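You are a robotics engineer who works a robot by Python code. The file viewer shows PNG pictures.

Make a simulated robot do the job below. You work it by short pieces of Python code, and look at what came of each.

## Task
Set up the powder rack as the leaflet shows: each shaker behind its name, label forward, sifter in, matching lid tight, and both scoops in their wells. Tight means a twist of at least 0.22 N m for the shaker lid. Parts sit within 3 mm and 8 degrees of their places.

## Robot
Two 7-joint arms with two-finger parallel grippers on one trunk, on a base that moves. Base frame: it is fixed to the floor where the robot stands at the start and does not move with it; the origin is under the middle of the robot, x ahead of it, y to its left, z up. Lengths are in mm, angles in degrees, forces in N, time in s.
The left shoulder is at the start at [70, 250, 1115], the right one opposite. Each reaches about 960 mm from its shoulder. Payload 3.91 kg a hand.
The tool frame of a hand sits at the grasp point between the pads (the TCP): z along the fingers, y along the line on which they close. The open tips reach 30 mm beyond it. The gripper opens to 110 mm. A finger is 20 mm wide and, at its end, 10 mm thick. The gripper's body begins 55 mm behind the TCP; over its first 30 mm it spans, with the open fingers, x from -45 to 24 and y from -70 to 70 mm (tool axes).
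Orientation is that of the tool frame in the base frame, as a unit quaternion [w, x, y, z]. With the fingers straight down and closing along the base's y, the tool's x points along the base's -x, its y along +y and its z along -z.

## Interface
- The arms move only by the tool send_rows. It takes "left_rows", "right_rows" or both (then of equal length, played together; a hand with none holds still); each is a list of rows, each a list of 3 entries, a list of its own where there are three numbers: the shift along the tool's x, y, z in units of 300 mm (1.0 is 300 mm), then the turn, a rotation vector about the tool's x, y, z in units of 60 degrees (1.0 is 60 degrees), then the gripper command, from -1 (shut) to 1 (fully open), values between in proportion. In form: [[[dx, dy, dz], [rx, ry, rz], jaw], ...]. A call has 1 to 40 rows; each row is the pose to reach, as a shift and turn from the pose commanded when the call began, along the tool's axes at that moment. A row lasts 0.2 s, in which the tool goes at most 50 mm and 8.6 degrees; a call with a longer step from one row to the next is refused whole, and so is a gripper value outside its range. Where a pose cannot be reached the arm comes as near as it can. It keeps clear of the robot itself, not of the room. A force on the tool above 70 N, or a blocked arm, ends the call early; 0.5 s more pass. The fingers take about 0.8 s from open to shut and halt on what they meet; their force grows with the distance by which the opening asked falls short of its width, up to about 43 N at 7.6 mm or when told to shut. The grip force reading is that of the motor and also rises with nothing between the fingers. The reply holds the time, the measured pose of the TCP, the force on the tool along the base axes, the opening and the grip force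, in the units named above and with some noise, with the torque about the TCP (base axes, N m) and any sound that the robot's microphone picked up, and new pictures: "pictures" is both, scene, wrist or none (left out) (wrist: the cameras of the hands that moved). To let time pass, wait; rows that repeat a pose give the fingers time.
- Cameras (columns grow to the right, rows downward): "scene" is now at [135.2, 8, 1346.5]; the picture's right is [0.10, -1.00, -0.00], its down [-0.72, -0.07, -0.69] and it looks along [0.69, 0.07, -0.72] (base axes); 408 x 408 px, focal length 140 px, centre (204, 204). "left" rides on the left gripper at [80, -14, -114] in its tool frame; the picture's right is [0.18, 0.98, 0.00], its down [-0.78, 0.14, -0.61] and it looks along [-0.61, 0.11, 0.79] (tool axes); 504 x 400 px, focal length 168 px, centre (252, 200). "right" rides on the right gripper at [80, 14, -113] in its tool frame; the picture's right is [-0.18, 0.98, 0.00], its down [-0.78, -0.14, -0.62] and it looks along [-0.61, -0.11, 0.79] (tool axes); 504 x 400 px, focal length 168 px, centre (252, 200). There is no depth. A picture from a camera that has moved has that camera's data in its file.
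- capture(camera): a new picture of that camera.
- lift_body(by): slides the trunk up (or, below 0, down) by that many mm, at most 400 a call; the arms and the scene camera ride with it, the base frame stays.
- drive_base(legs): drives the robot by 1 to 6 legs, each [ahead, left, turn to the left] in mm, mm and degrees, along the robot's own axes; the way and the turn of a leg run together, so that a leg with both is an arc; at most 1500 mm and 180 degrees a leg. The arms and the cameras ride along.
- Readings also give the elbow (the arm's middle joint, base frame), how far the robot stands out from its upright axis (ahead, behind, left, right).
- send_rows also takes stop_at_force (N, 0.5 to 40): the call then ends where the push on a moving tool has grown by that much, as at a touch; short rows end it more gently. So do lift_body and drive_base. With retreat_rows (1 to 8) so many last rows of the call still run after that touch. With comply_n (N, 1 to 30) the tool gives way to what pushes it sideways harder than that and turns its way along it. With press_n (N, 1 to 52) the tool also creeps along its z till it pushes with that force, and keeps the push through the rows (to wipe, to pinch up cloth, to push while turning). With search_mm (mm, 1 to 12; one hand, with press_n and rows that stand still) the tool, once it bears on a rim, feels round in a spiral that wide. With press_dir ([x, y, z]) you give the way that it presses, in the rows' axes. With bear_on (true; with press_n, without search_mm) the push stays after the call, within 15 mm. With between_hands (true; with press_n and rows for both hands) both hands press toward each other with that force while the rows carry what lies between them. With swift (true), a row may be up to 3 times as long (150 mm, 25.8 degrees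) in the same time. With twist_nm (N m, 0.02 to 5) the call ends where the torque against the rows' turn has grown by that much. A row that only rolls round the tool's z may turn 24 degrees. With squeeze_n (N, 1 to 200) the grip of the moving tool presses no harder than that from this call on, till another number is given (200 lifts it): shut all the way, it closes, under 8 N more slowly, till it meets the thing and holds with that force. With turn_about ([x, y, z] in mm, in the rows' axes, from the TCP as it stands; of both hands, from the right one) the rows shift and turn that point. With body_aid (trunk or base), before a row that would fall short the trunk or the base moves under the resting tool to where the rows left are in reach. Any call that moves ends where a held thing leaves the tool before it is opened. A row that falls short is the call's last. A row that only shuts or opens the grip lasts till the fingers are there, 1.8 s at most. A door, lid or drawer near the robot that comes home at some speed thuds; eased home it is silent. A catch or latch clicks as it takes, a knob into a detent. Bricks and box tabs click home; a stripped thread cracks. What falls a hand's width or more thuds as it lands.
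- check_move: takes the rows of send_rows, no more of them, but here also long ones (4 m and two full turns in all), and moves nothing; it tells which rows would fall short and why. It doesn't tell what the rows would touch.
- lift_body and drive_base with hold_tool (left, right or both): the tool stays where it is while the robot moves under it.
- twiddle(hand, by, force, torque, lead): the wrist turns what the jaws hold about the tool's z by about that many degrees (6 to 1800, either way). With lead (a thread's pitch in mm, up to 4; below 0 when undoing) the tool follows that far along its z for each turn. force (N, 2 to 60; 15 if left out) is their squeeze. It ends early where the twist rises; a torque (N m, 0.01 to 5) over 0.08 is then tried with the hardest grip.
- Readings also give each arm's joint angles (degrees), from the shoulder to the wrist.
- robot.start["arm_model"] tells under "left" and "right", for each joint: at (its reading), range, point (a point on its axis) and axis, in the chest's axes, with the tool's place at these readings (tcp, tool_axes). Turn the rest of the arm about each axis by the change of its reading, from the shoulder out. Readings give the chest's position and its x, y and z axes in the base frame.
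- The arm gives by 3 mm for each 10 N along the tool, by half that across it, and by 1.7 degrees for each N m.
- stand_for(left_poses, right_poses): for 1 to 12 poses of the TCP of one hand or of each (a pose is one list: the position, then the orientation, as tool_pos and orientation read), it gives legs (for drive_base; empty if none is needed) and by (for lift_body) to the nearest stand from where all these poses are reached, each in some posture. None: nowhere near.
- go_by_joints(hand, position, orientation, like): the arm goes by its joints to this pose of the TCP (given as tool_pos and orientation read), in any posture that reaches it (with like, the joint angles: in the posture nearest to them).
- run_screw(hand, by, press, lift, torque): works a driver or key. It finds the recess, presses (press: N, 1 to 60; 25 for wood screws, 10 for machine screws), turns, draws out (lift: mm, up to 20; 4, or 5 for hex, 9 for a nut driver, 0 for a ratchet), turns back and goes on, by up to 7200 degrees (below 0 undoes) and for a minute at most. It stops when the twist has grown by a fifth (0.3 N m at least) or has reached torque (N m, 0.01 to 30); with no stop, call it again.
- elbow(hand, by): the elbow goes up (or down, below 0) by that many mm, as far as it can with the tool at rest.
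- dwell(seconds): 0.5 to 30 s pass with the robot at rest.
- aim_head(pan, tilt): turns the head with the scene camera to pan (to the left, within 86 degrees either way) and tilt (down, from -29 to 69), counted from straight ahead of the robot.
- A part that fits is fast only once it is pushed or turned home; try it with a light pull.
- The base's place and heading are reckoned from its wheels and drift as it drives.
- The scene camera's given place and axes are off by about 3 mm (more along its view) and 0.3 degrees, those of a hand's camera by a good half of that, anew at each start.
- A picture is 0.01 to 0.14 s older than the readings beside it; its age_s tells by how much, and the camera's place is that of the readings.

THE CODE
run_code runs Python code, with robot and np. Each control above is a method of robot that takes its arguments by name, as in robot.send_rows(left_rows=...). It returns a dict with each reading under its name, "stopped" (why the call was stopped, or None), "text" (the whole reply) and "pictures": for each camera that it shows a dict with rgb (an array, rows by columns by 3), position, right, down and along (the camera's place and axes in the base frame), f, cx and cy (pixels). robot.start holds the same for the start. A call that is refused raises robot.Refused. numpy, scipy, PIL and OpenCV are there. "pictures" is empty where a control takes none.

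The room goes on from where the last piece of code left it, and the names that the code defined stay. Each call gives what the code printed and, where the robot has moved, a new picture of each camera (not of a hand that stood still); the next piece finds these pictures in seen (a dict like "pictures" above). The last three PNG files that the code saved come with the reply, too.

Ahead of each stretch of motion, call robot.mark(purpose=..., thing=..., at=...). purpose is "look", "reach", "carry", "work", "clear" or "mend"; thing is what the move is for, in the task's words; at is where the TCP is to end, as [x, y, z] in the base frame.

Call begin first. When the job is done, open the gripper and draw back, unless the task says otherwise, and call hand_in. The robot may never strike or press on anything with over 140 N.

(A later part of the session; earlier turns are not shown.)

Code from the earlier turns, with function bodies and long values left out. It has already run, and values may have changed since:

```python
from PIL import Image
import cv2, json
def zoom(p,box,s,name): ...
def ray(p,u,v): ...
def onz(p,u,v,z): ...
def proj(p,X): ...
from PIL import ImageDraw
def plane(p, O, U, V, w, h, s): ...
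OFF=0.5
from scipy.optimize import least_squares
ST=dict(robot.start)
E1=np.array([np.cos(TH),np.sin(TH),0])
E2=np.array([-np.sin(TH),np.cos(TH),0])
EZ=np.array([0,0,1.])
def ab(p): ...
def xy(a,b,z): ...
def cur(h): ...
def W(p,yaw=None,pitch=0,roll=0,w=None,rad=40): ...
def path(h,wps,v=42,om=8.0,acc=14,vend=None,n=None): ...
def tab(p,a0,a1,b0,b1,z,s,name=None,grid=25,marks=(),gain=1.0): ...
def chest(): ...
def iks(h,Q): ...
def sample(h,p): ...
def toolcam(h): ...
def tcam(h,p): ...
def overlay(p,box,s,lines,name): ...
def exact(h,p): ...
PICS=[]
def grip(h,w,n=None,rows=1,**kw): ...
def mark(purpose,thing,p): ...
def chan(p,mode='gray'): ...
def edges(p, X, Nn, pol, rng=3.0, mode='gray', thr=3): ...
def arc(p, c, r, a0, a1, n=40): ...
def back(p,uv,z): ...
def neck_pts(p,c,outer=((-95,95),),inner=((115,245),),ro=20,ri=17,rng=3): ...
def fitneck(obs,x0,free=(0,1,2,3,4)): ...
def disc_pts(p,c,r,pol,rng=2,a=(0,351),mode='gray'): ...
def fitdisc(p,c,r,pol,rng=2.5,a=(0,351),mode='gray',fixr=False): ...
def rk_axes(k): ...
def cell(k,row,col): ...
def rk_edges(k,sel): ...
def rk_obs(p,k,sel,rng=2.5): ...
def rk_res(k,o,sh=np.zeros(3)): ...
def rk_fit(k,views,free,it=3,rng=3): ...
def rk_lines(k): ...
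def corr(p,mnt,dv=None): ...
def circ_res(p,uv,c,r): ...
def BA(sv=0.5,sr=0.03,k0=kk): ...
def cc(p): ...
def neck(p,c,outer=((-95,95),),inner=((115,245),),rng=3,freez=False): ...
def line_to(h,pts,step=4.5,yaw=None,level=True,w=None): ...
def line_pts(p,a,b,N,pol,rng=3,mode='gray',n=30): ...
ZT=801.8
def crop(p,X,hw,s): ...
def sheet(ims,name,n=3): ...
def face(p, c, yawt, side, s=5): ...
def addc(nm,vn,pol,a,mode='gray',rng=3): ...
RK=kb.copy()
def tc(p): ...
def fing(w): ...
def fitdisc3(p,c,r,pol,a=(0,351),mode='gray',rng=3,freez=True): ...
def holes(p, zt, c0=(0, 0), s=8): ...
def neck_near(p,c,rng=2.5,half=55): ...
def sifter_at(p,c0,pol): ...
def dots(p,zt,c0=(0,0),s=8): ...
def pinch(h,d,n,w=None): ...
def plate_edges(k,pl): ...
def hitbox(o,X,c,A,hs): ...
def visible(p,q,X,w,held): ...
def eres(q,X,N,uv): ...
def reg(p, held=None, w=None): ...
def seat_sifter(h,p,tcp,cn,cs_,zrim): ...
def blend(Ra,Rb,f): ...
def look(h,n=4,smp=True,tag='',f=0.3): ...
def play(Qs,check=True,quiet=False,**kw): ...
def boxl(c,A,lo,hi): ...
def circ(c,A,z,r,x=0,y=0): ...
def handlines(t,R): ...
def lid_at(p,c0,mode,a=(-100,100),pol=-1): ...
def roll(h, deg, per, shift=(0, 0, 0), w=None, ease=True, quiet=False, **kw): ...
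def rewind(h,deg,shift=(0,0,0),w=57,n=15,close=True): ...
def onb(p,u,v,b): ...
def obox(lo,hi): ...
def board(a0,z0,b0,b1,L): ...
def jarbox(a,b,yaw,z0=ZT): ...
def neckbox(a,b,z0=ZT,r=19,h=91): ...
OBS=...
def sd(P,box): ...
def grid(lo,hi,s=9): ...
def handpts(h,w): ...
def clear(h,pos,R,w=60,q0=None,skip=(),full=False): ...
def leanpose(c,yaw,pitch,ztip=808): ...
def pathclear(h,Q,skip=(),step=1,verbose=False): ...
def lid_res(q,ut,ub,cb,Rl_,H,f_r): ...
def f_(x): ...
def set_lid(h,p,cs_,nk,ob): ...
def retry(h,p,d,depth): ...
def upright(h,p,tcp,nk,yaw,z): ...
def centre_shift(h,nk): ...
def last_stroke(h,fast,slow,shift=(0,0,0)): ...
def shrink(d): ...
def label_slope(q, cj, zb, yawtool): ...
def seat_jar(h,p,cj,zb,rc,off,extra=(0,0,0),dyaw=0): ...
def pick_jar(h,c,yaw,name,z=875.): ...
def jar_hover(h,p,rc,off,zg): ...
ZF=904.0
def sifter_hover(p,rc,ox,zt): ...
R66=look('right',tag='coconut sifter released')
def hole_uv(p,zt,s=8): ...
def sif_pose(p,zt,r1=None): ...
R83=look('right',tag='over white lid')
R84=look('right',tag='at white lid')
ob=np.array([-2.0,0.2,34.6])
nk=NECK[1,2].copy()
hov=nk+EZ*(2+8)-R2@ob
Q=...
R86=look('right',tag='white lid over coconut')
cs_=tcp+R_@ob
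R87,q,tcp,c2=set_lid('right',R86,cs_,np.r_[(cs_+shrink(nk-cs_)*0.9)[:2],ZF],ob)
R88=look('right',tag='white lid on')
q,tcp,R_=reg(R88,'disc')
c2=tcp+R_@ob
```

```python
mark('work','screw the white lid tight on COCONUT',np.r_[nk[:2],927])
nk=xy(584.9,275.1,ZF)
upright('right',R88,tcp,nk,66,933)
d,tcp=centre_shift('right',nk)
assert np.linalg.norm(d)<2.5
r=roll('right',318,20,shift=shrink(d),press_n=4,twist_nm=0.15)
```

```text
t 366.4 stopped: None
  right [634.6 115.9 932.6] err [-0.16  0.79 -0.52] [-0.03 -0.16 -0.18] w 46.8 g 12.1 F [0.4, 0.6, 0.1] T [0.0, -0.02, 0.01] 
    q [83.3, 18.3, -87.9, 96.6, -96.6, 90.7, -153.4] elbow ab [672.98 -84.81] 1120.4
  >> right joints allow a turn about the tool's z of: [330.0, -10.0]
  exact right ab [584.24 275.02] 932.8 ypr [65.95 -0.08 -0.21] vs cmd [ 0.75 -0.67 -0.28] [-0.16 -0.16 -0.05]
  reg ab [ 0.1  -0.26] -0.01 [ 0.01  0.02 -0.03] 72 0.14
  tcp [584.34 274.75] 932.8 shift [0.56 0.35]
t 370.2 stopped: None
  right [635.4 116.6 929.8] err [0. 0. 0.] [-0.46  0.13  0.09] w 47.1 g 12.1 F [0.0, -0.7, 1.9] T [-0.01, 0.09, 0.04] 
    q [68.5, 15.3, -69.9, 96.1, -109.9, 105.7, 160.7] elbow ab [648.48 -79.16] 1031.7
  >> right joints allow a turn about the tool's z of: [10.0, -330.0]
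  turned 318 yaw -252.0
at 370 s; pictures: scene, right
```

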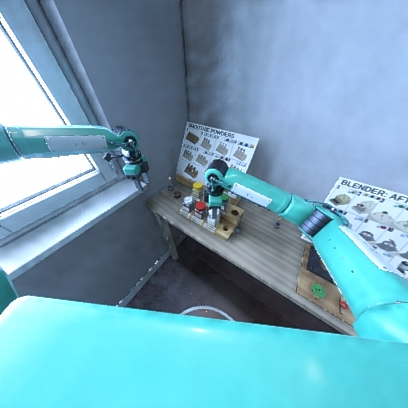

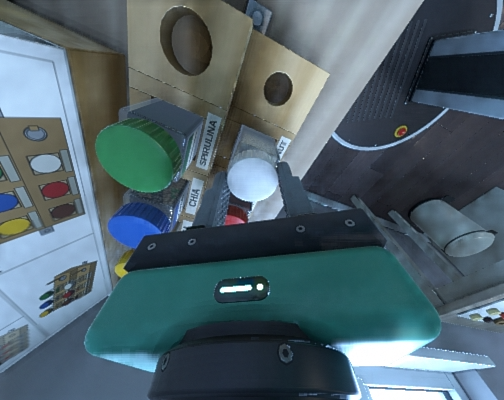

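```python
d,tcp=centre_shift('right',nk)
rewind('right',318,shrink(d)+EZ*1.5)
assert 45<ST['right_width']<48.5
print(ST['right_elbow'] if 'right_elbow' in ST else [k for k in ST])
```

```text
exact right ab [584.65 275.27] 930.7 ypr [-251.92   -0.43    0.24] vs cmd [ 0.58 -2.03  0.95] [-0.43  0.15  0.1 ]
  reg ab [0.76 0.08] -0.88 [ 0.03  0.   -0.  ] 95 0.13
  tcp [585.39 275.42] 929.9 shift [-0.49 -0.32]
t 375.9 stopped: None
  right [635.2 114.3 931.1] err [-0.41 -0.15 -1.15] [-0.02 -0.12  0.06] w 46.8 g 12.2 F [0.3, -0.1, -0.1] T [0.09, 0.03, 0.03] 
    q [84.8, 18.4, -89.8, 96.6, -95.4, 89.2, -153.5] elbow ab [673.06 -89.76] 1132.4
  >> right joints allow a turn about the tool's z of: [330.0, -10.0]
[626.9, -260.9, 1132.4]
at 376 s; pictures: scene, right
```

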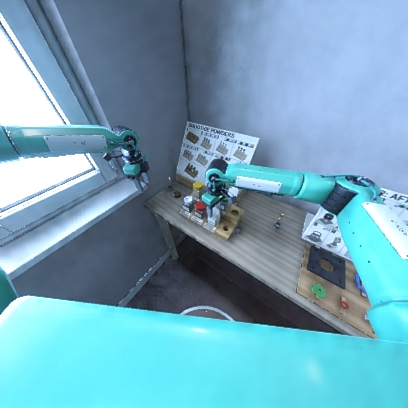

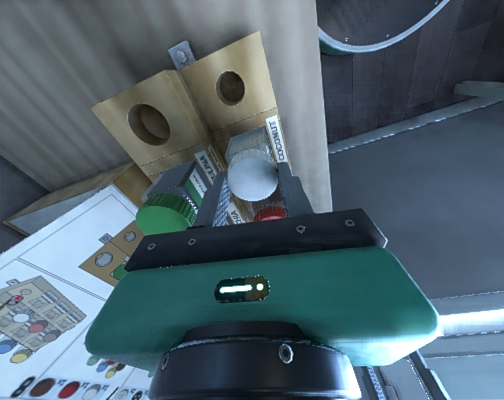

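```python
r=roll('right',318,20,press_n=4,twist_nm=0.15)
assert not r['stopped']
d,tcp=centre_shift('right',nk)
rewind('right',318,shrink(d)+EZ*1.4,n=22)
assert 44<ST['right_width']<48.5
r=last_stroke('right',55,120)
R89=look('right',tag='white tight');q,tcp,R_=reg(R89,'disc');print(ab(tcp),tcp[2])
```

```text
t 379.7 stopped: None
  right [636.  115.1 928.2] err [0. 0. 0.] [-0.05 -0.11 -0.03] w 46.8 g 12.6 F [0.3, 1.3, 3.0] T [0.0, -0.01, 0.04] 
    q [71.8, 16.6, -74.1, 96.5, -106.8, 102.0, 162.0] elbow ab [654.71 -83.08] 1052.5
  >> right joints allow a turn about the tool's z of: [10.0, -330.0]
  turned 318 yaw -252.0
  exact right ab [585.08 274.17] 929.5 ypr [-252.05   -0.26   -0.05] vs cmd [ 0.1  -1.7   1.33] [-0.06 -0.12 -0.06]
  reg ab [0.53 0.44] -1.5 [0.02 0.02 0.03] 93 0.12
  tcp [585.54 274.61] 928.1 shift [-0.64  0.49]
t 384.3 stopped: None
  right [635.2 115.  929.3] err [-0.58  1.19 -1.63] [0.04 0.08 0.34] w 46.3 g 19.4 F [0.6, -0.1, 0.0] T [0.07, 0.04, 0.01] 
    q [84.9, 18.3, -90.2, 96.5, -95.2, 88.8, -153.7] elbow ab [671.91 -84.68] 1131.2
  >> right joints allow a turn about the tool's z of: [330.0, -10.0]
t 387.7 stopped: stopped in row 12 (right hand): the torque grew by the amount asked; the commanded pose is now the measured one
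  right [633.4 115.2 928.8] err [0. 0. 0.] [ 0.39 -0.13  0.01] w 46.3 g 18.9 F [0.9, -0.4, 0.5] T [0.06, -0.04, -0.02] 
    q [82.2, 18.5, -87.0, 96.8, -97.8, 91.1, -56.8] elbow ab [671.63 -87.86] 1116.5
  >> right joints allow a turn about the tool's z of: [230.0, -110.0]
  >> stopped in row 12 (right hand): the torque grew by the amount asked; the commanded pose is now the measured one
  turned 96.9 yaw -30.9
  exact right ab [584.09 275.53] 929.1 ypr [-30.78   0.13   0.18] vs cmd [ 2.1  -0.23  0.32] [ 0.29 -0.17  0.07]
  reg ab [ 0.76 -0.25] -0.86 [ 0.04 -0.   -0.06] 123 0.08
[584.8  275.27] 928.227613031381
at 388 s; pictures: scene, right
```

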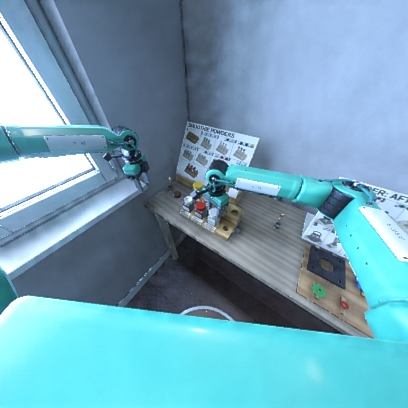

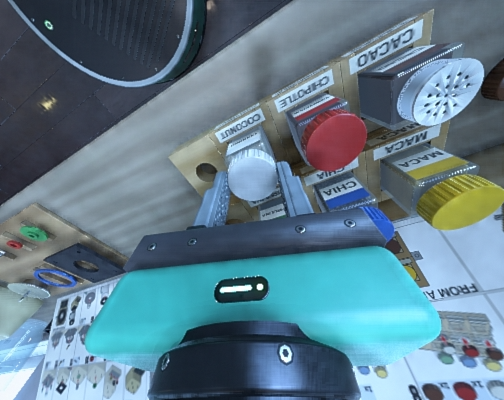

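```python
mark('clear','white lid on COCONUT',R89['tcp'])
grip('right',57)
R90=look('right',tag='white released')
OBS['jar12']=(np.r_[nk[:2],862],OBS['jar12'][1],np.array([24,24,49.]))
def views(X,pics,half=45):
    out=[]
    for i,p in enumerate(pics):
        uv=proj(p,X);z=(X-p['position'])@p['along'];H,Wd=p['rgb'].shape[:2]
        if z>20 and 15<uv[0]<Wd-15 and 15<uv[1]<H-15:
            out.append((round(float(np.linalg.norm(X-p['position']))),i,p.get('tag'),p.get('hand'),uv.round(),ab(p['position']).round(),p['position'][2].round()))
    return sorted(out,key=lambda x:x[0])
for x in views(xy(770,10,840),PICS)[:22]: print(x)
print()
for x in views(xy(675,658,845),PICS)[:22]: print(x)
```

```text
t 388.2 stopped: None
  right [633.6 115.  928.8] err [-1.9   0.03 -0.32] [ 0.3  -0.08 -0.02] w 57.4 g 0.2 F [-1.3, 0.3, -0.2] T [0.01, -0.01, -0.01] 
    q [82.2, 18.5, -87.0, 96.7, -97.8, 91.1, -56.8] elbow ab [671.63 -87.86] 1116.5
  >> right joints allow a turn about the tool's z of: [230.0, -110.0]
  exact right ab [584.3  275.29] 929.1 ypr [-30.78   0.13   0.13] vs cmd [ 0.13 -0.28  0.01] [ 0.16 -0.09  0.06]
(114, 74, 'W2 held', 'right', array([300.,  89.]), array([743.,  14.]), np.float64(951.0))
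(120, 73, 'W2 pre', 'right', array([301.,  89.]), array([741.,  14.]), np.float64(956.0))
(121, 68, 'W2 pre', 'right', array([301.,  88.]), array([741.,  14.]), np.float64(958.0))
(162, 62, 'chipotle shaker held', 'right', array([262.,  96.]), array([750.,   8.]), np.float64(1001.0))
(165, 11, 'spirulina shaker held', 'right', array([347.,  79.]), array([784.,  78.]), np.float64(990.0))
(166, 7, 'chia shaker held', 'right', array([365.,  75.]), array([691.,  17.]), np.float64(986.0))
(179, 32, 'green at', 'right', array([193., 232.]), array([639., -39.]), np.float64(952.0))
(180, 33, 'green held', 'right', array([193., 233.]), array([637., -39.]), np.float64(950.0))
(191, 16, 'W3 at', 'right', array([262., 249.]), array([787., 165.]), np.float64(951.0))
(216, 15, 'W3 pre', 'right', array([259., 224.]), array([790., 165.]), np.float64(990.0))
(219, 61, 'chip pre', 'right', array([259.,  89.]), array([751.,   8.]), np.float64(1058.0))
(230, 10, 'spir pre', 'right', array([318.,  77.]), array([785.,  78.]), np.float64(1059.0))
(233, 6, 'chia pre', 'right', array([328.,  68.]), array([693.,  13.]), np.float64(1060.0))
(259, 102, 'at white lid', 'right', array([171., 290.]), array([755., 240.]), np.float64(960.0))
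(259, 103, 'white lid pinched', 'right', array([169., 290.]), array([756., 240.]), np.float64(959.0))
(266, 101, 'over white lid', 'right', array([176., 269.]), array([761., 233.]), np.float64(984.0))
(272, 49, 'yellow held', 'right', array([190., 362.]), array([885., 218.]), np.float64(973.0))
(276, 48, 'yellow pre', 'right', array([199., 335.]), array([883., 208.]), np.float64(996.0))
(354, 1, 'maca at', 'right', array([315., 280.]), array([458., -67.]), np.float64(988.0))
(354, 2, 'maca held on table', 'right', array([315., 281.]), array([458., -67.]), np.float64(988.0))
(365, 79, 'B1 held', 'right', array([218., 313.]), array([443., 129.]), np.float64(951.0))
(367, 78, 'B1 at', 'right', array([218., 311.]), array([443., 130.]), np.float64(955.0))

(237, 69, 'coconut shaker held', 'left', array([132., 212.]), array([553., 514.]), np.float64(989.0))
(286, 67, 'coco pre', 'left', array([160., 181.]), array([552., 512.]), np.float64(1059.0))
(300, 5, 'maca seated', 'right', array([468., 122.]), array([591., 442.]), np.float64(1035.0))
(315, 4, 'maca low', 'right', array([446., 119.]), array([589., 442.]), np.float64(1058.0))
(319, 60, 'jar seated', 'right', array([451., 205.]), array([503., 440.]), np.float64(1003.0))
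(333, 59, 'cacao low', 'right', array([427., 192.]), array([503., 444.]), np.float64(1033.0))
(339, 3, 'maca hover', 'right', array([429., 117.]), array([585., 438.]), np.float64(1087.0))
(341, 77, 'W2 released', 'right', array([424., 184.]), array([507., 441.]), np.float64(1047.0))
(343, 76, 'sifter in', 'right', array([424., 182.]), array([505., 442.]), np.float64(1049.0))
(350, 75, 'W2 low', 'right', array([417., 178.]), array([506., 441.]), np.float64(1061.0))
(369, 56, 'regrip', 'right', array([163., 223.]), array([728., 373.]), np.float64(1074.0))
(376, 72, 'left wait', 'left', array([355., 174.]), array([424., 652.]), np.float64(1125.0))
(387, 55, 'regrip', 'right', array([241., 247.]), array([674., 347.]), np.float64(1075.0))
(389, 54, 'regrip', 'right', array([241., 245.]), array([675., 347.]), np.float64(1079.0))
(393, 90, 'chipotle sifter released', 'right', array([486., 175.]), array([507., 366.]), np.float64(1048.0))
(394, 89, 'sifter in', 'right', array([485., 175.]), array([506., 366.]), np.float64(1048.0))
(397, 87, 'sifter in', 'right', array([477., 163.]), array([494., 366.]), np.float64(1044.0))
(399, 88, 'W4 levelled', 'right', array([480., 171.]), array([508., 365.]), np.float64(1057.0))
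(401, 86, 'W4 over chipotle', 'right', array([473., 160.]), array([494., 365.]), np.float64(1052.0))
(410, 47, 'regrip', 'right', array([ 84., 199.]), array([744., 325.]), np.float64(1075.0))
(434, 98, 'regrip', 'right', array([168., 270.]), array([611., 275.]), np.float64(1039.0))
(437, 97, 'regrip', 'right', array([168., 268.]), array([610., 274.]), np.float64(1044.0))
at 388 s; pictures: scene, right
```

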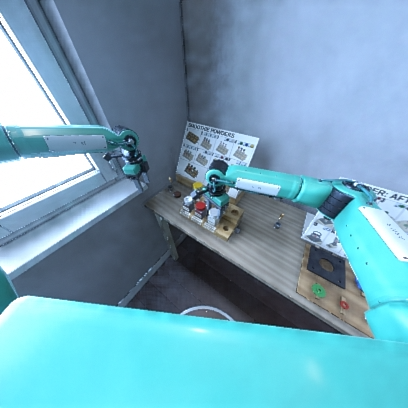

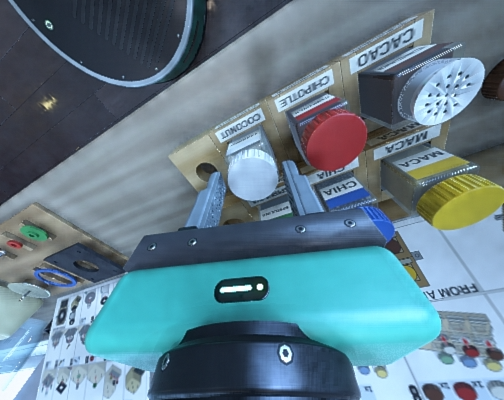

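```python
def upview(p,X,half=55,s=4):
    # virtual upright view of the surroundings of X
    d=X-p['position'];d/=np.linalg.norm(d);U=np.cross(d,EZ);U/=np.linalg.norm(U);V=np.cross(d,U)
    return plane(p,X-U*half-V*half,U,V,2*half,2*half,s),(X,U,V,half,s)
def upsheet(ids,X,name,half=55,s=3.6,cols=4,lines=None,gain=1.2):
    ims=[]
    for i in ids:
        p=cc(PICS[i]);a,(X_,U,V,hf,s_)=upview(p,X,half,s);im=Image.fromarray(np.clip(a*gain,0,255).astype(np.uint8));d=ImageDraw.Draw(im);d.text((3,3),'%d %s'%(i,ab(p['position']).round()),fill=(255,255,0))
        if lines:
            n=np.cross(U,V)
            for L in lines:
                L=np.array(L)-p['position'];P=p['position']+L*(((X-p['position'])@n)/(L@n))[:,None]-X
                d.line([tuple(x) for x in np.c_[(P@U+half)*s,(P@V+half)*s]],fill=(255,0,0))
        ims.append(np.asarray(im))
    while len(ims)%cols: ims.append(np.zeros_like(ims[0]))
    Image.fromarray(np.vstack([np.hstack(ims[k:k+cols]) for k in range(0,len(ims),cols)])).save(name)
upsheet([74,62,11,7,32,15,101,48],xy(769,10,840),'/tmp/a.png')
upsheet([69,67,5,60,77,72,90,86],xy(675,658,848),'/tmp/b.png',half=62,s=3.2)
```

```text
at 388 s; pictures: a.png, b.png
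```

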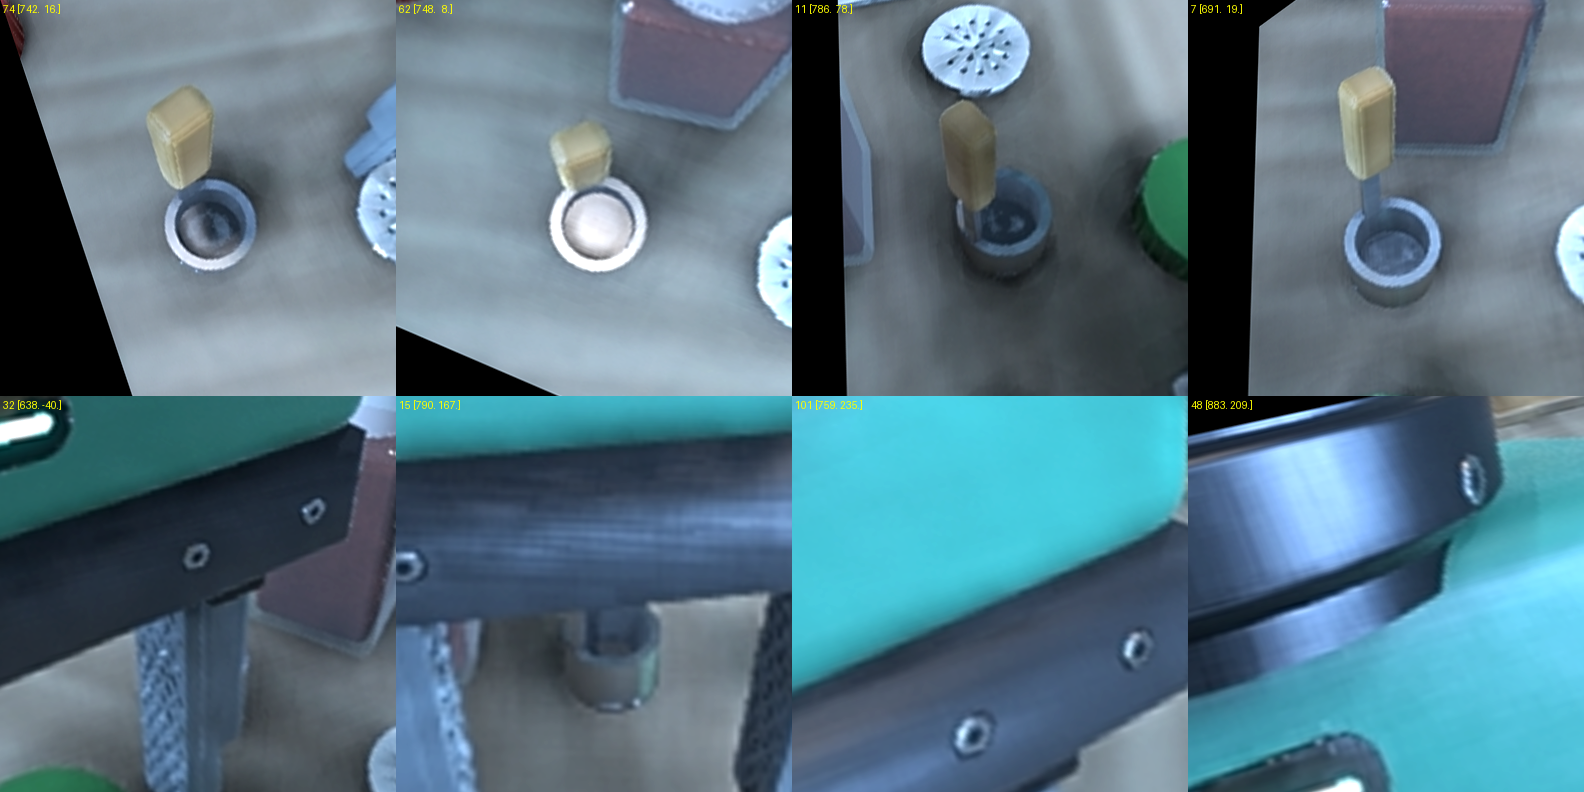

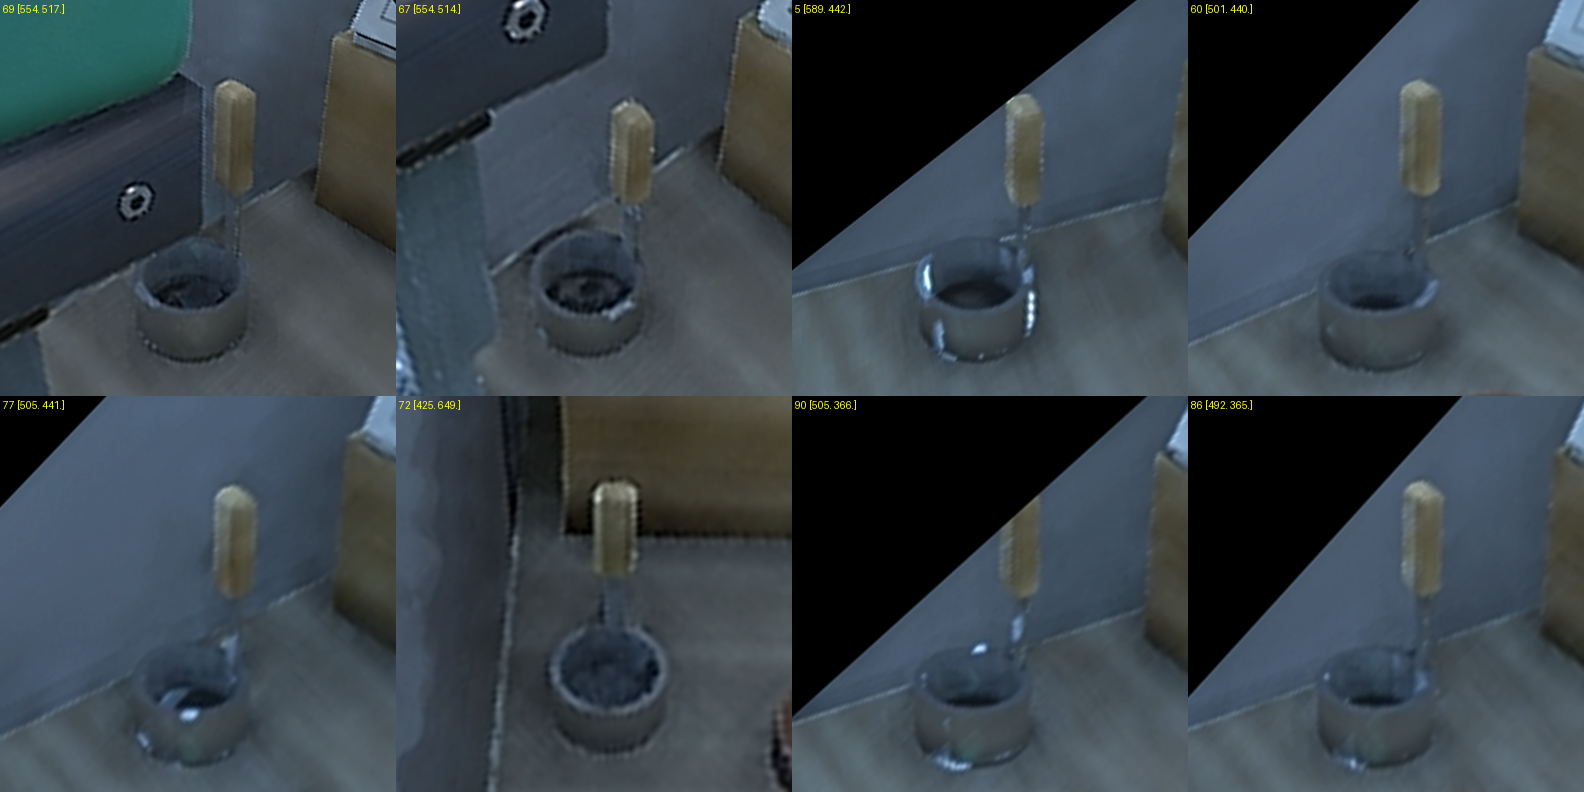

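```python
def wood_contour(p,X,half=32):
    # boundary points of the wooden blob nearest to X
    from scipy import ndimage as ni
    a=p['rgb'].astype(float);wv=(a[...,0]+a[...,1]*0.6-1.6*a[...,2])/(a.sum(2)/3+15)
    u,v=proj(p,X);r=int(half*p['f']/((X-p['position'])@p['along'])*1.6)+4
    x0,y0=max(int(u)-r,0),max(int(v)-r,0);C=wv[y0:int(v)+r,x0:int(u)+r];S=4
    C=cv2.resize(C,None,fx=S,fy=S,interpolation=cv2.INTER_CUBIC)
    iu,iv=int((u-OFF-x0+.5)*S),int((v-OFF-y0+.5)*S);fg=np.median(C[iv-5:iv+6,iu-5:iu+6]);bg=np.percentile(C,35)
    lab,n=ni.label(C>(fg+bg)/2);m=ni.binary_fill_holes(lab==lab[iv,iu])
    cs=max(cv2.findContours(m.astype(np.uint8),cv2.RETR_EXTERNAL,cv2.CHAIN_APPROX_NONE)[0],key=len)[:,0].astype(float)
    cs=cs[::max(1,len(cs)//50)];c0=cs.mean(0);cs=cs+(cs-c0)/np.linalg.norm(cs-c0,axis=1)[:,None]*.5
    return (cs+.5)/S-.5+[x0,y0]+OFF
def boxaxes(phi): return np.array([np.cos(np.radians(phi))*E1+np.sin(np.radians(phi))*E2,-np.sin(np.radians(phi))*E1+np.cos(np.radians(phi))*E2,EZ]).T
def hres(p,uv,c,A,hs,rr=2.0):
    D=np.array([ray(p,u,v)[1] for u,v in uv]);D/=np.linalg.norm(D,axis=1)[:,None];t0=(c-p['position'])@D.T
    P=p['position']+D[:,None]*(t0[:,None]+np.linspace(-28,28,225))[...,None];l=np.abs((P-c)@A)-(hs-rr)
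    return (np.linalg.norm(np.maximum(l,0),axis=2)+np.minimum(l.max(2),0)-rr).min(1)
def fit_handle(obs,x0,free=range(7)):
    x0=np.array(x0,float);free=list(free)
    def full(y): x=x0.copy();x[free]=y;return x
    def f(y):
        x=full(y);c=xy(x[0],x[1],x[2]);return np.concatenate([hres(p,uv,c,boxaxes(x[3]),x[4:7]/2) for p,uv in obs])
    o=least_squares(f,x0[free],loss='soft_l1',f_scale=.4,diff_step=None);return full(o.x),np.median(np.abs(o.fun))
def scoop_lines(cup,r,h,x):
    c=xy(*x[:3]);A=boxaxes(x[3]);hs=x[4:7]/2;L=[circ(cup,np.eye(3),0,r),circ(cup,np.eye(3),h,r)]
    for sz in(-1,1): L.append([c+A@(hs*[sx,sy,sz]) for sx,sy in((1,1),(1,-1),(-1,-1),(-1,1),(1,1))])
    for sx,sy in((1,1),(1,-1),(-1,-1),(-1,1)): L.append([c+A@(hs*[sx,sy,sz]) for sz in(-1,1)])
    return L
oS=[(cc(PICS[i]),wood_contour(cc(PICS[i]),xy(774,13,862))) for i in (74,68,11,7,10,6)]
xS,e=fit_handle(oS,[774,13,860,25,10,12,38]);print(xS,e)
oL=[(cc(PICS[i]),wood_contour(cc(PICS[i]),xy(684,656,872),26)) for i in (69,67,60,77,86)]
xL,e=fit_handle(oL,[684,656,872,0,10,12,38]);print(xL,e)
for i in (74,62,7):
    for hh in (818,821):
        c_,e=fitdisc3(cc(PICS[i]),xy(764,8,hh),13.5,-1,a=(70,330),freez=False);print(i,hh,ab(c_),round(e,2))
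upsheet([74,62,11,7],xy(769,10,840),'/tmp/a.png',lines=scoop_lines(xy(764,8,ZT),14,18,xS))
upsheet([69,67,60,72],xy(675,658,848),'/tmp/b.png',half=62,s=3.2,lines=scoop_lines(xy(667,653,ZT),18.5,24,xL))
```

```text
[774.12  12.7  869.5   23.32   8.26  10.78  33.06] 0.44010636311508033
[682.66 650.26 868.71  -5.88   8.37  12.31  34.89] 0.424305298817241
74 818 [763.64   7.8 ] 0.45
74 821 [763.29   7.51] 0.44
62 818 [762.73   7.3 ] 0.44
62 821 [762.66   7.5 ] 0.42
7 818 [764.27   7.97] 0.34
7 821 [763.38   7.95] 0.42
at 388 s; pictures: a.png, b.png
```

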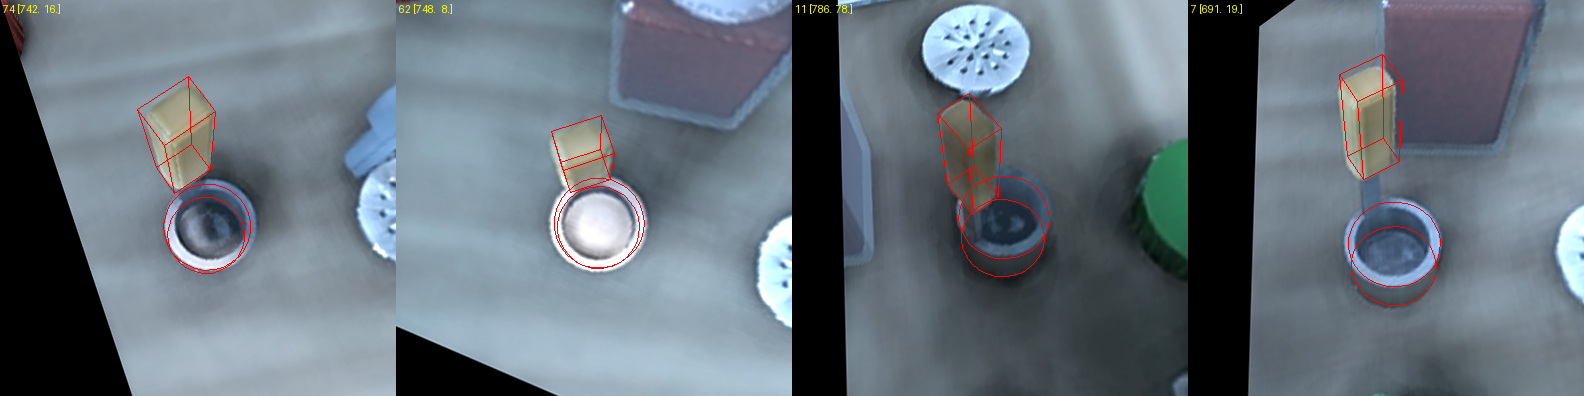

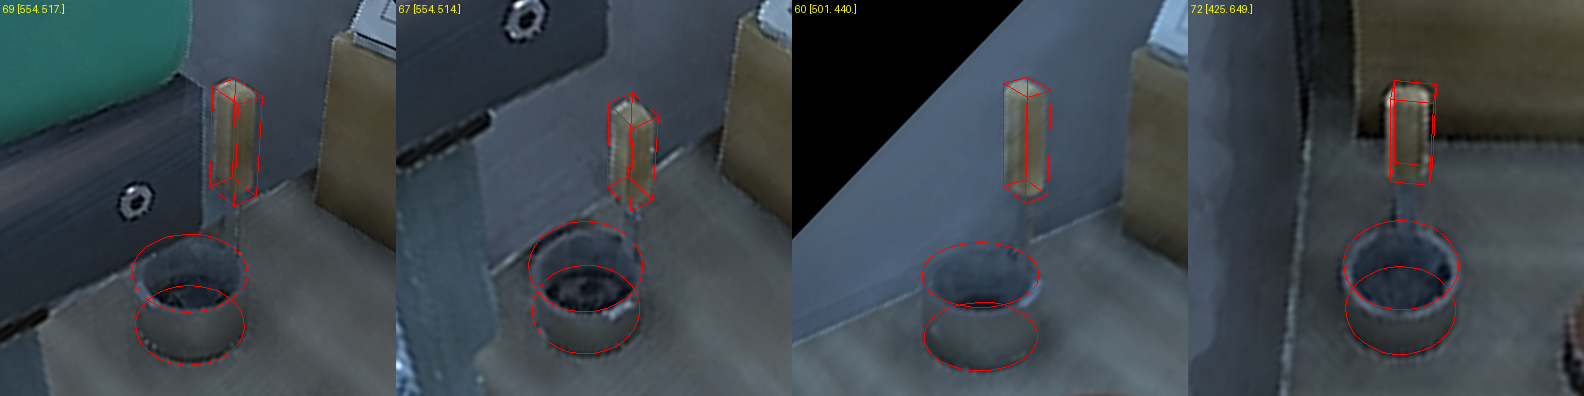

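```python
def fit_circle(p,c,r,pol,a=(0,351),mode='gray',rng=2.5):
    c=np.array(c,float)
    for it in range(3):
        uv=disc_pts(p,c,r,pol,rng if it==0 else 1.3,a,mode);P=np.array([onz(p,u,v,c[2]) for u,v in uv])
        o=least_squares(lambda x:np.linalg.norm(P[:,:2]-x[:2],axis=1)-x[2],[*c[:2],r],loss='soft_l1',f_scale=.2);c[:2]=o.x[:2];r=o.x[2]
    return c,r,np.median(np.abs(o.fun)),len(P)
for i in (74,68,62,7):
    c_,r_,e,n=fit_circle(cc(PICS[i]),xy(763.3,7.6,820),15,-1,a=(50,330));print('cupS',i,ab(c_),round(r_,2),round(e,2),n)
for P_ in (R86,R88,R84,R83,R66):
    q=reg(P_,'disc')[0] if P_ not in (R84,R83) else cc(P_)
    for row,r0 in((0,20.5),(1,15.5)):
        try:
            c_,r_,e,n=fit_circle(q,cell(RK,row,3),r0,1);print('well',row,ab(c_),c_[2].round(1),round(r_,2),round(e,2),n)
        except Exception as ex: print(ex)
q=reg(R88,'disc')[0];tab(q,540,720,160,260,870,4,'/tmp/a.png');
cL,AL,hL=OBS['leaf1'];print(AL)
best=views(cL+AL[:,0]*-90+AL[:,1]*-140,PICS)[:12]
for b in best: print(b)
```

```text
cupS 74 [764.76   6.97] 14.74 0.06 38
cupS 68 [764.93   7.02] 14.94 0.04 37
cupS 62 [763.98   8.39] 14.86 0.06 40
cupS 7 [764.88   8.67] 14.66 0.04 40
Traceback (most recent call last):
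  File "code148", line 10, in <module>
    q=reg(P_,'disc')[0] if P_ not in (R84,R83) else cc(P_)
                           ^^^^^^^^^^^^^^^^^^^
ValueError: The truth value of an array with more than one element is ambiguous. Use a.any() or a.all()
at 388 s; pictures: none, as the robot has not moved
```

```python
for P_,rg in ((R86,1),(R88,1),(R84,0),(R83,0),(R66,1)):
    q=reg(P_,'disc')[0] if rg else cc(P_)
    for row,r0 in((0,20.5),(1,15.5)):
        try:
            c_,r_,e,n=fit_circle(q,cell(RK,row,3),r0,1);print('well',row,ab(c_),c_[2].round(1),round(r_,2),round(e,2),n)
        except Exception as ex: print(ex)
q=reg(R88,'disc')[0];tab(q,540,720,160,260,870,4,'/tmp/a.png');
cL,AL,hL=OBS['leaf1'];print(AL)
best=views(cL+AL[:,0]*-90+AL[:,1]*-140,PICS)[:14]
for b in best: print(b)
```

```text
reg ab [ 0.22 -0.14] 0.19 [ 0.01  0.   -0.05] 72 0.14
well 0 [669.92 205.3 ] 870.2 19.44 0.08 40
well 1 [586.03 204.83] 836.1 15.02 0.09 40
  reg ab [ 1.48 -0.35] -0.17 [-0.01 -0.03 -0.03] 69 0.09
well 0 [669.85 205.32] 870.2 19.4 0.11 40
well 1 [585.95 204.81] 836.1 15.04 0.11 40
well 0 [668.97 205.17] 870.2 19.81 0.07 28
too many indices for array: array is 1-dimensional, but 2 were indexed
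well 0 [669.64 204.69] 870.2 19.81 0.08 37
too many indices for array: array is 1-dimensional, but 2 were indexed
  reg ab [0.94 0.2 ] -0.48 [-0.01 -0.   -0.04] 117 0.11
well 0 [668.54 204.27] 870.2 20.73 0.24 11
well 1 [586.06 204.87] 836.1 14.98 0.09 40
  reg ab [ 1.48 -0.35] -0.17 [-0.01 -0.03 -0.03] 69 0.09
[[ 0.49  0.26  0.83]
 [-0.13  0.97 -0.22]
 [ 0.86  0.   -0.5 ]]
(173, 38, 'green tight', 'right', array([398.,  52.]), array([703., 350.]), np.float64(1073.0))
(188, 46, 'regrip', 'right', array([106., 106.]), array([686., 272.]), np.float64(1076.0))
(189, 45, 'regrip', 'right', array([107., 106.]), array([687., 272.]), np.float64(1078.0))
(192, 30, 'sifter in', 'right', array([398.,  93.]), array([684., 354.]), np.float64(1083.0))
(192, 31, 'W1 released', 'right', array([398.,  93.]), array([684., 354.]), np.float64(1083.0))
(202, 29, 'W1 low', 'right', array([391.,  92.]), array([682., 354.]), np.float64(1094.0))
(218, 25, 'sifter in', 'right', array([374., 176.]), array([684., 430.]), np.float64(1082.0))
(218, 26, 'B2 released', 'right', array([374., 176.]), array([685., 430.]), np.float64(1081.0))
(218, 37, 'green stroke2', 'right', array([123., 181.]), array([688., 198.]), np.float64(1076.0))
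(221, 36, 'green stroke1', 'right', array([126., 181.]), array([689., 197.]), np.float64(1080.0))
(226, 24, 'B2 low', 'right', array([366., 168.]), array([686., 428.]), np.float64(1095.0))
(226, 44, 'regrip', 'right', array([139., 192.]), array([631., 281.]), np.float64(1080.0))
(231, 43, 'blue on', 'right', array([146., 191.]), array([616., 246.]), np.float64(1057.0))
(232, 14, 'spir seated', 'right', array([307., 273.]), array([589., 289.]), np.float64(1034.0))
at 388 s; pictures: a.png
```

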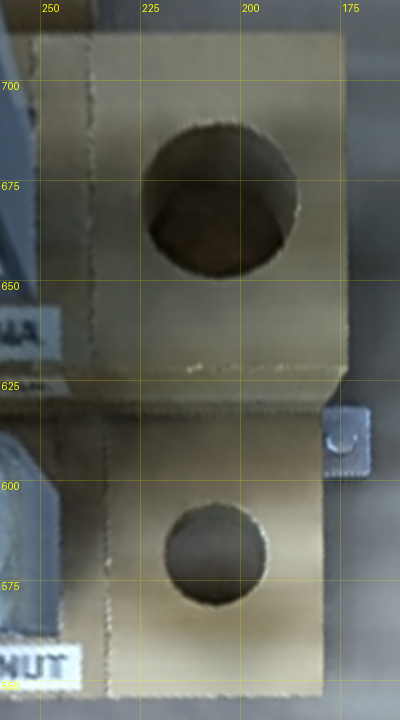

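```python
def leafview(i,u0,u1,v0,v1,s):
    p=cc(PICS[i]);up=AL[:,0];lf=AL[:,1]
    O=cL-AL[:,2]*0+lf*u1+up*v1
    return plane(p,O,-lf,-up,u1-u0,v1-v0,s)
a=np.hstack([leafview(i,-216,-60,-155,-20,5) for i in (30,25)])
b=np.hstack([leafview(i,-216,-60,-155,-20,5) for i in (46,37)])
Image.fromarray(np.vstack([a,b])).save('/tmp/a.png')
Image.fromarray(leafview(25,-216,216,-155,155,3)).save('/tmp/b.png')
```

```text
at 388 s; pictures: a.png, b.png
```

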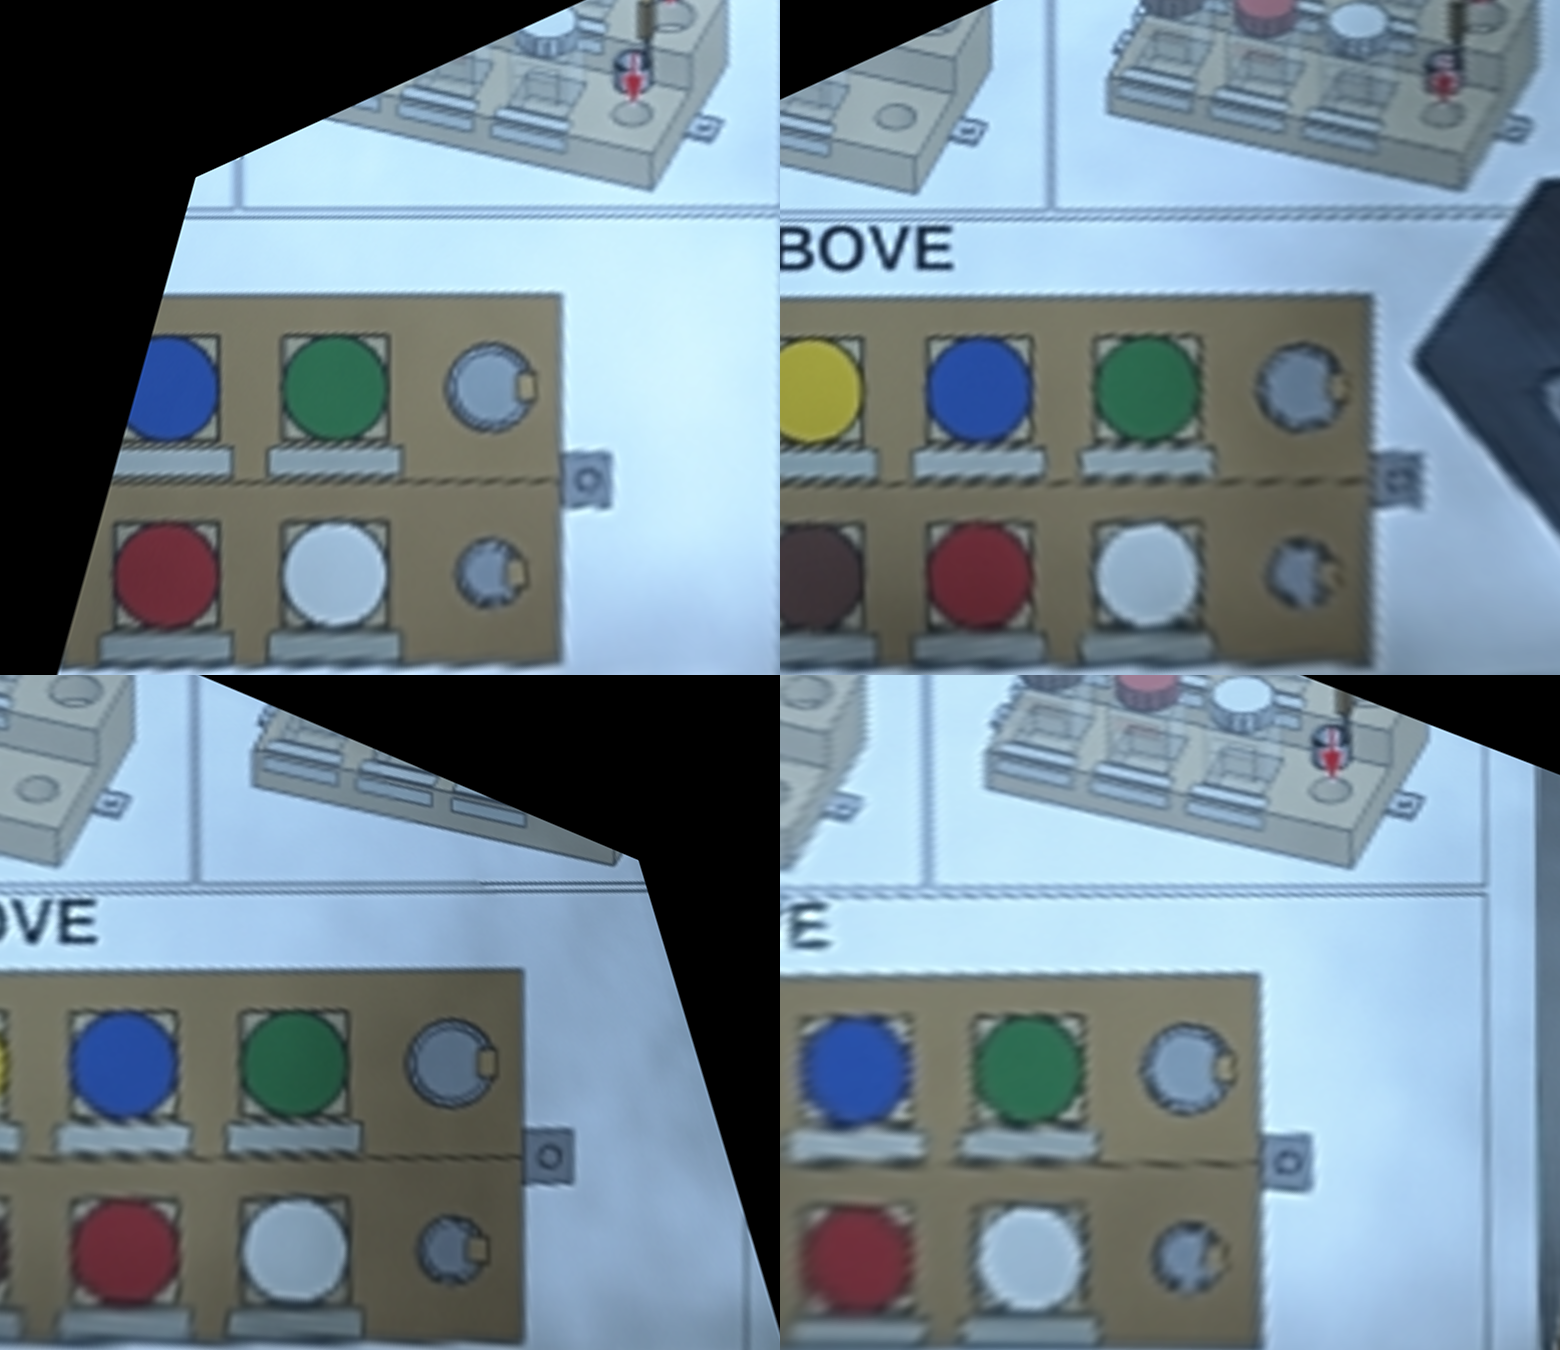

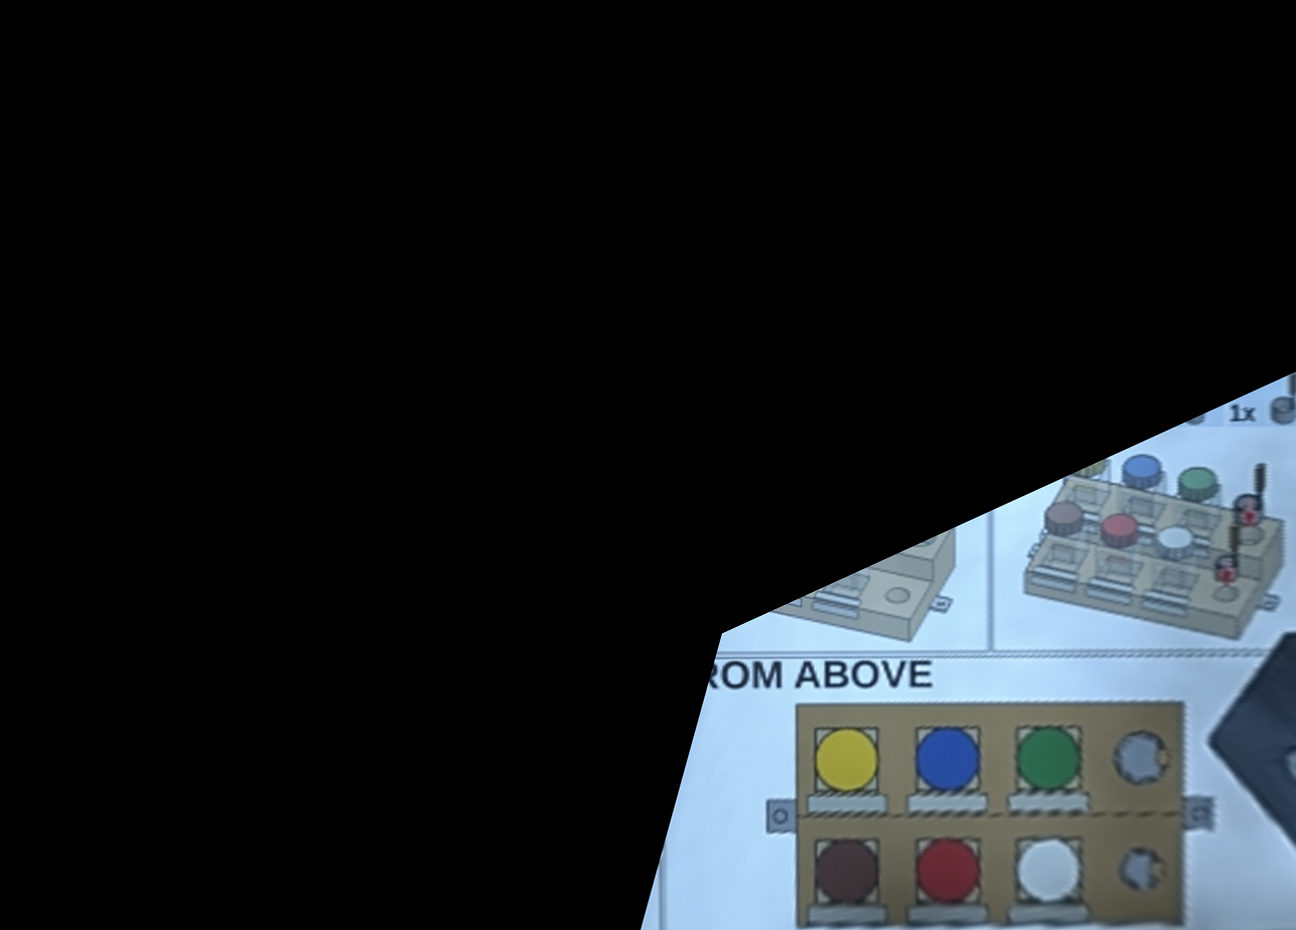

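```python
WB=xy(669.9,205.3,870.2);WF=xy(586.0,204.8,836.1)
OBS['scoopS']=(xy(769,9,844),OBS['jar11'][1],np.array([20,16,42.]));OBS['scoopL']=(xy(668,652,844),OBS['jar11'][1],np.array([20,19,42.]))
hS=xy(774.6,12.7,886);hov=hS+EZ*46
Q=path('right',[W(xy(583,268,990),-30,0,w=57,rad=35),W(xy(650,150,1003),-12,w=44,rad=80),W(hov+EZ*35,9,w=36,rad=40),W(hov,9,w=36)])
pc=pathclear('right',Q,skip=('jar12','scoopS'));print(len(Q),pc)
assert pc[0][0][0][0]>=10
mark('reach','small scoop',hS-EZ*2)
play({'right':Q})
R91=look('right',tag='over small scoop')
q=cc(R91);oS2=(q,wood_contour(q,xy(774.6,12.7,875)))
x_,e=fit_handle([oS2],[774.1,12.7,869.5,23.3,8.2,11.8,33.5],free=(0,1));print(x_,e)
c_,r_,e,n=fit_circle(q,xy(764.5,7.8,820),14.8,-1,a=(80,330));print('cup',ab(c_),round(r_,2),round(e,2),n,'phi',np.degrees(np.arctan2(*(x_[:2]-ab(c_))[::-1])),np.linalg.norm(x_[:2]-ab(c_)))
overlay(q,(200,100,310,210),8,scoop_lines(np.r_[c_[:2],ZT],r_,18.2,x_),'/tmp/a.png');zoom(R91,(200,100,310,210),8,'/tmp/b.png')
```

```text
14 ([((11.0, 'fing', 'jar11'), 0), ((19.0, 'fing', 'jar11'), 1), ((31.0, 'fing', 'jar02'), 3)], array([  80.,   55.,  -83.,  100.,  -96.,   89., -130.]))
t 392.0 stopped: None
  right [ 751.4 -187.8  929.5] err [-0.09  0.41 -2.5 ] [0.46 0.04 0.18] w 36.4 g 0.1 F [-0.3, -1.0, 0.2] T [0.0, 0.0, 0.01] 
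    q [81.1, 55.4, -84.1, 100.7, -95.2, 89.0, -129.7] elbow ab [ 650.6  -340.51] 1126.4
  >> right joints allow a turn about the tool's z of: [300.0, -40.0]
  exact right ab [774.38  13.99] 931.2 ypr [9.03 0.12 0.33] vs cmd [ 0.12  1.3  -0.85] [ 0.34 -0.07  0.03]
[774.25  13.27 869.5   23.3    8.2   11.8   33.5 ] 0.45360481025884214
cup [765.21   8.38] 14.72 0.12 40 phi 28.439005133334337 10.27623293265115
at 392 s; pictures: scene, right, a.png, b.png
```

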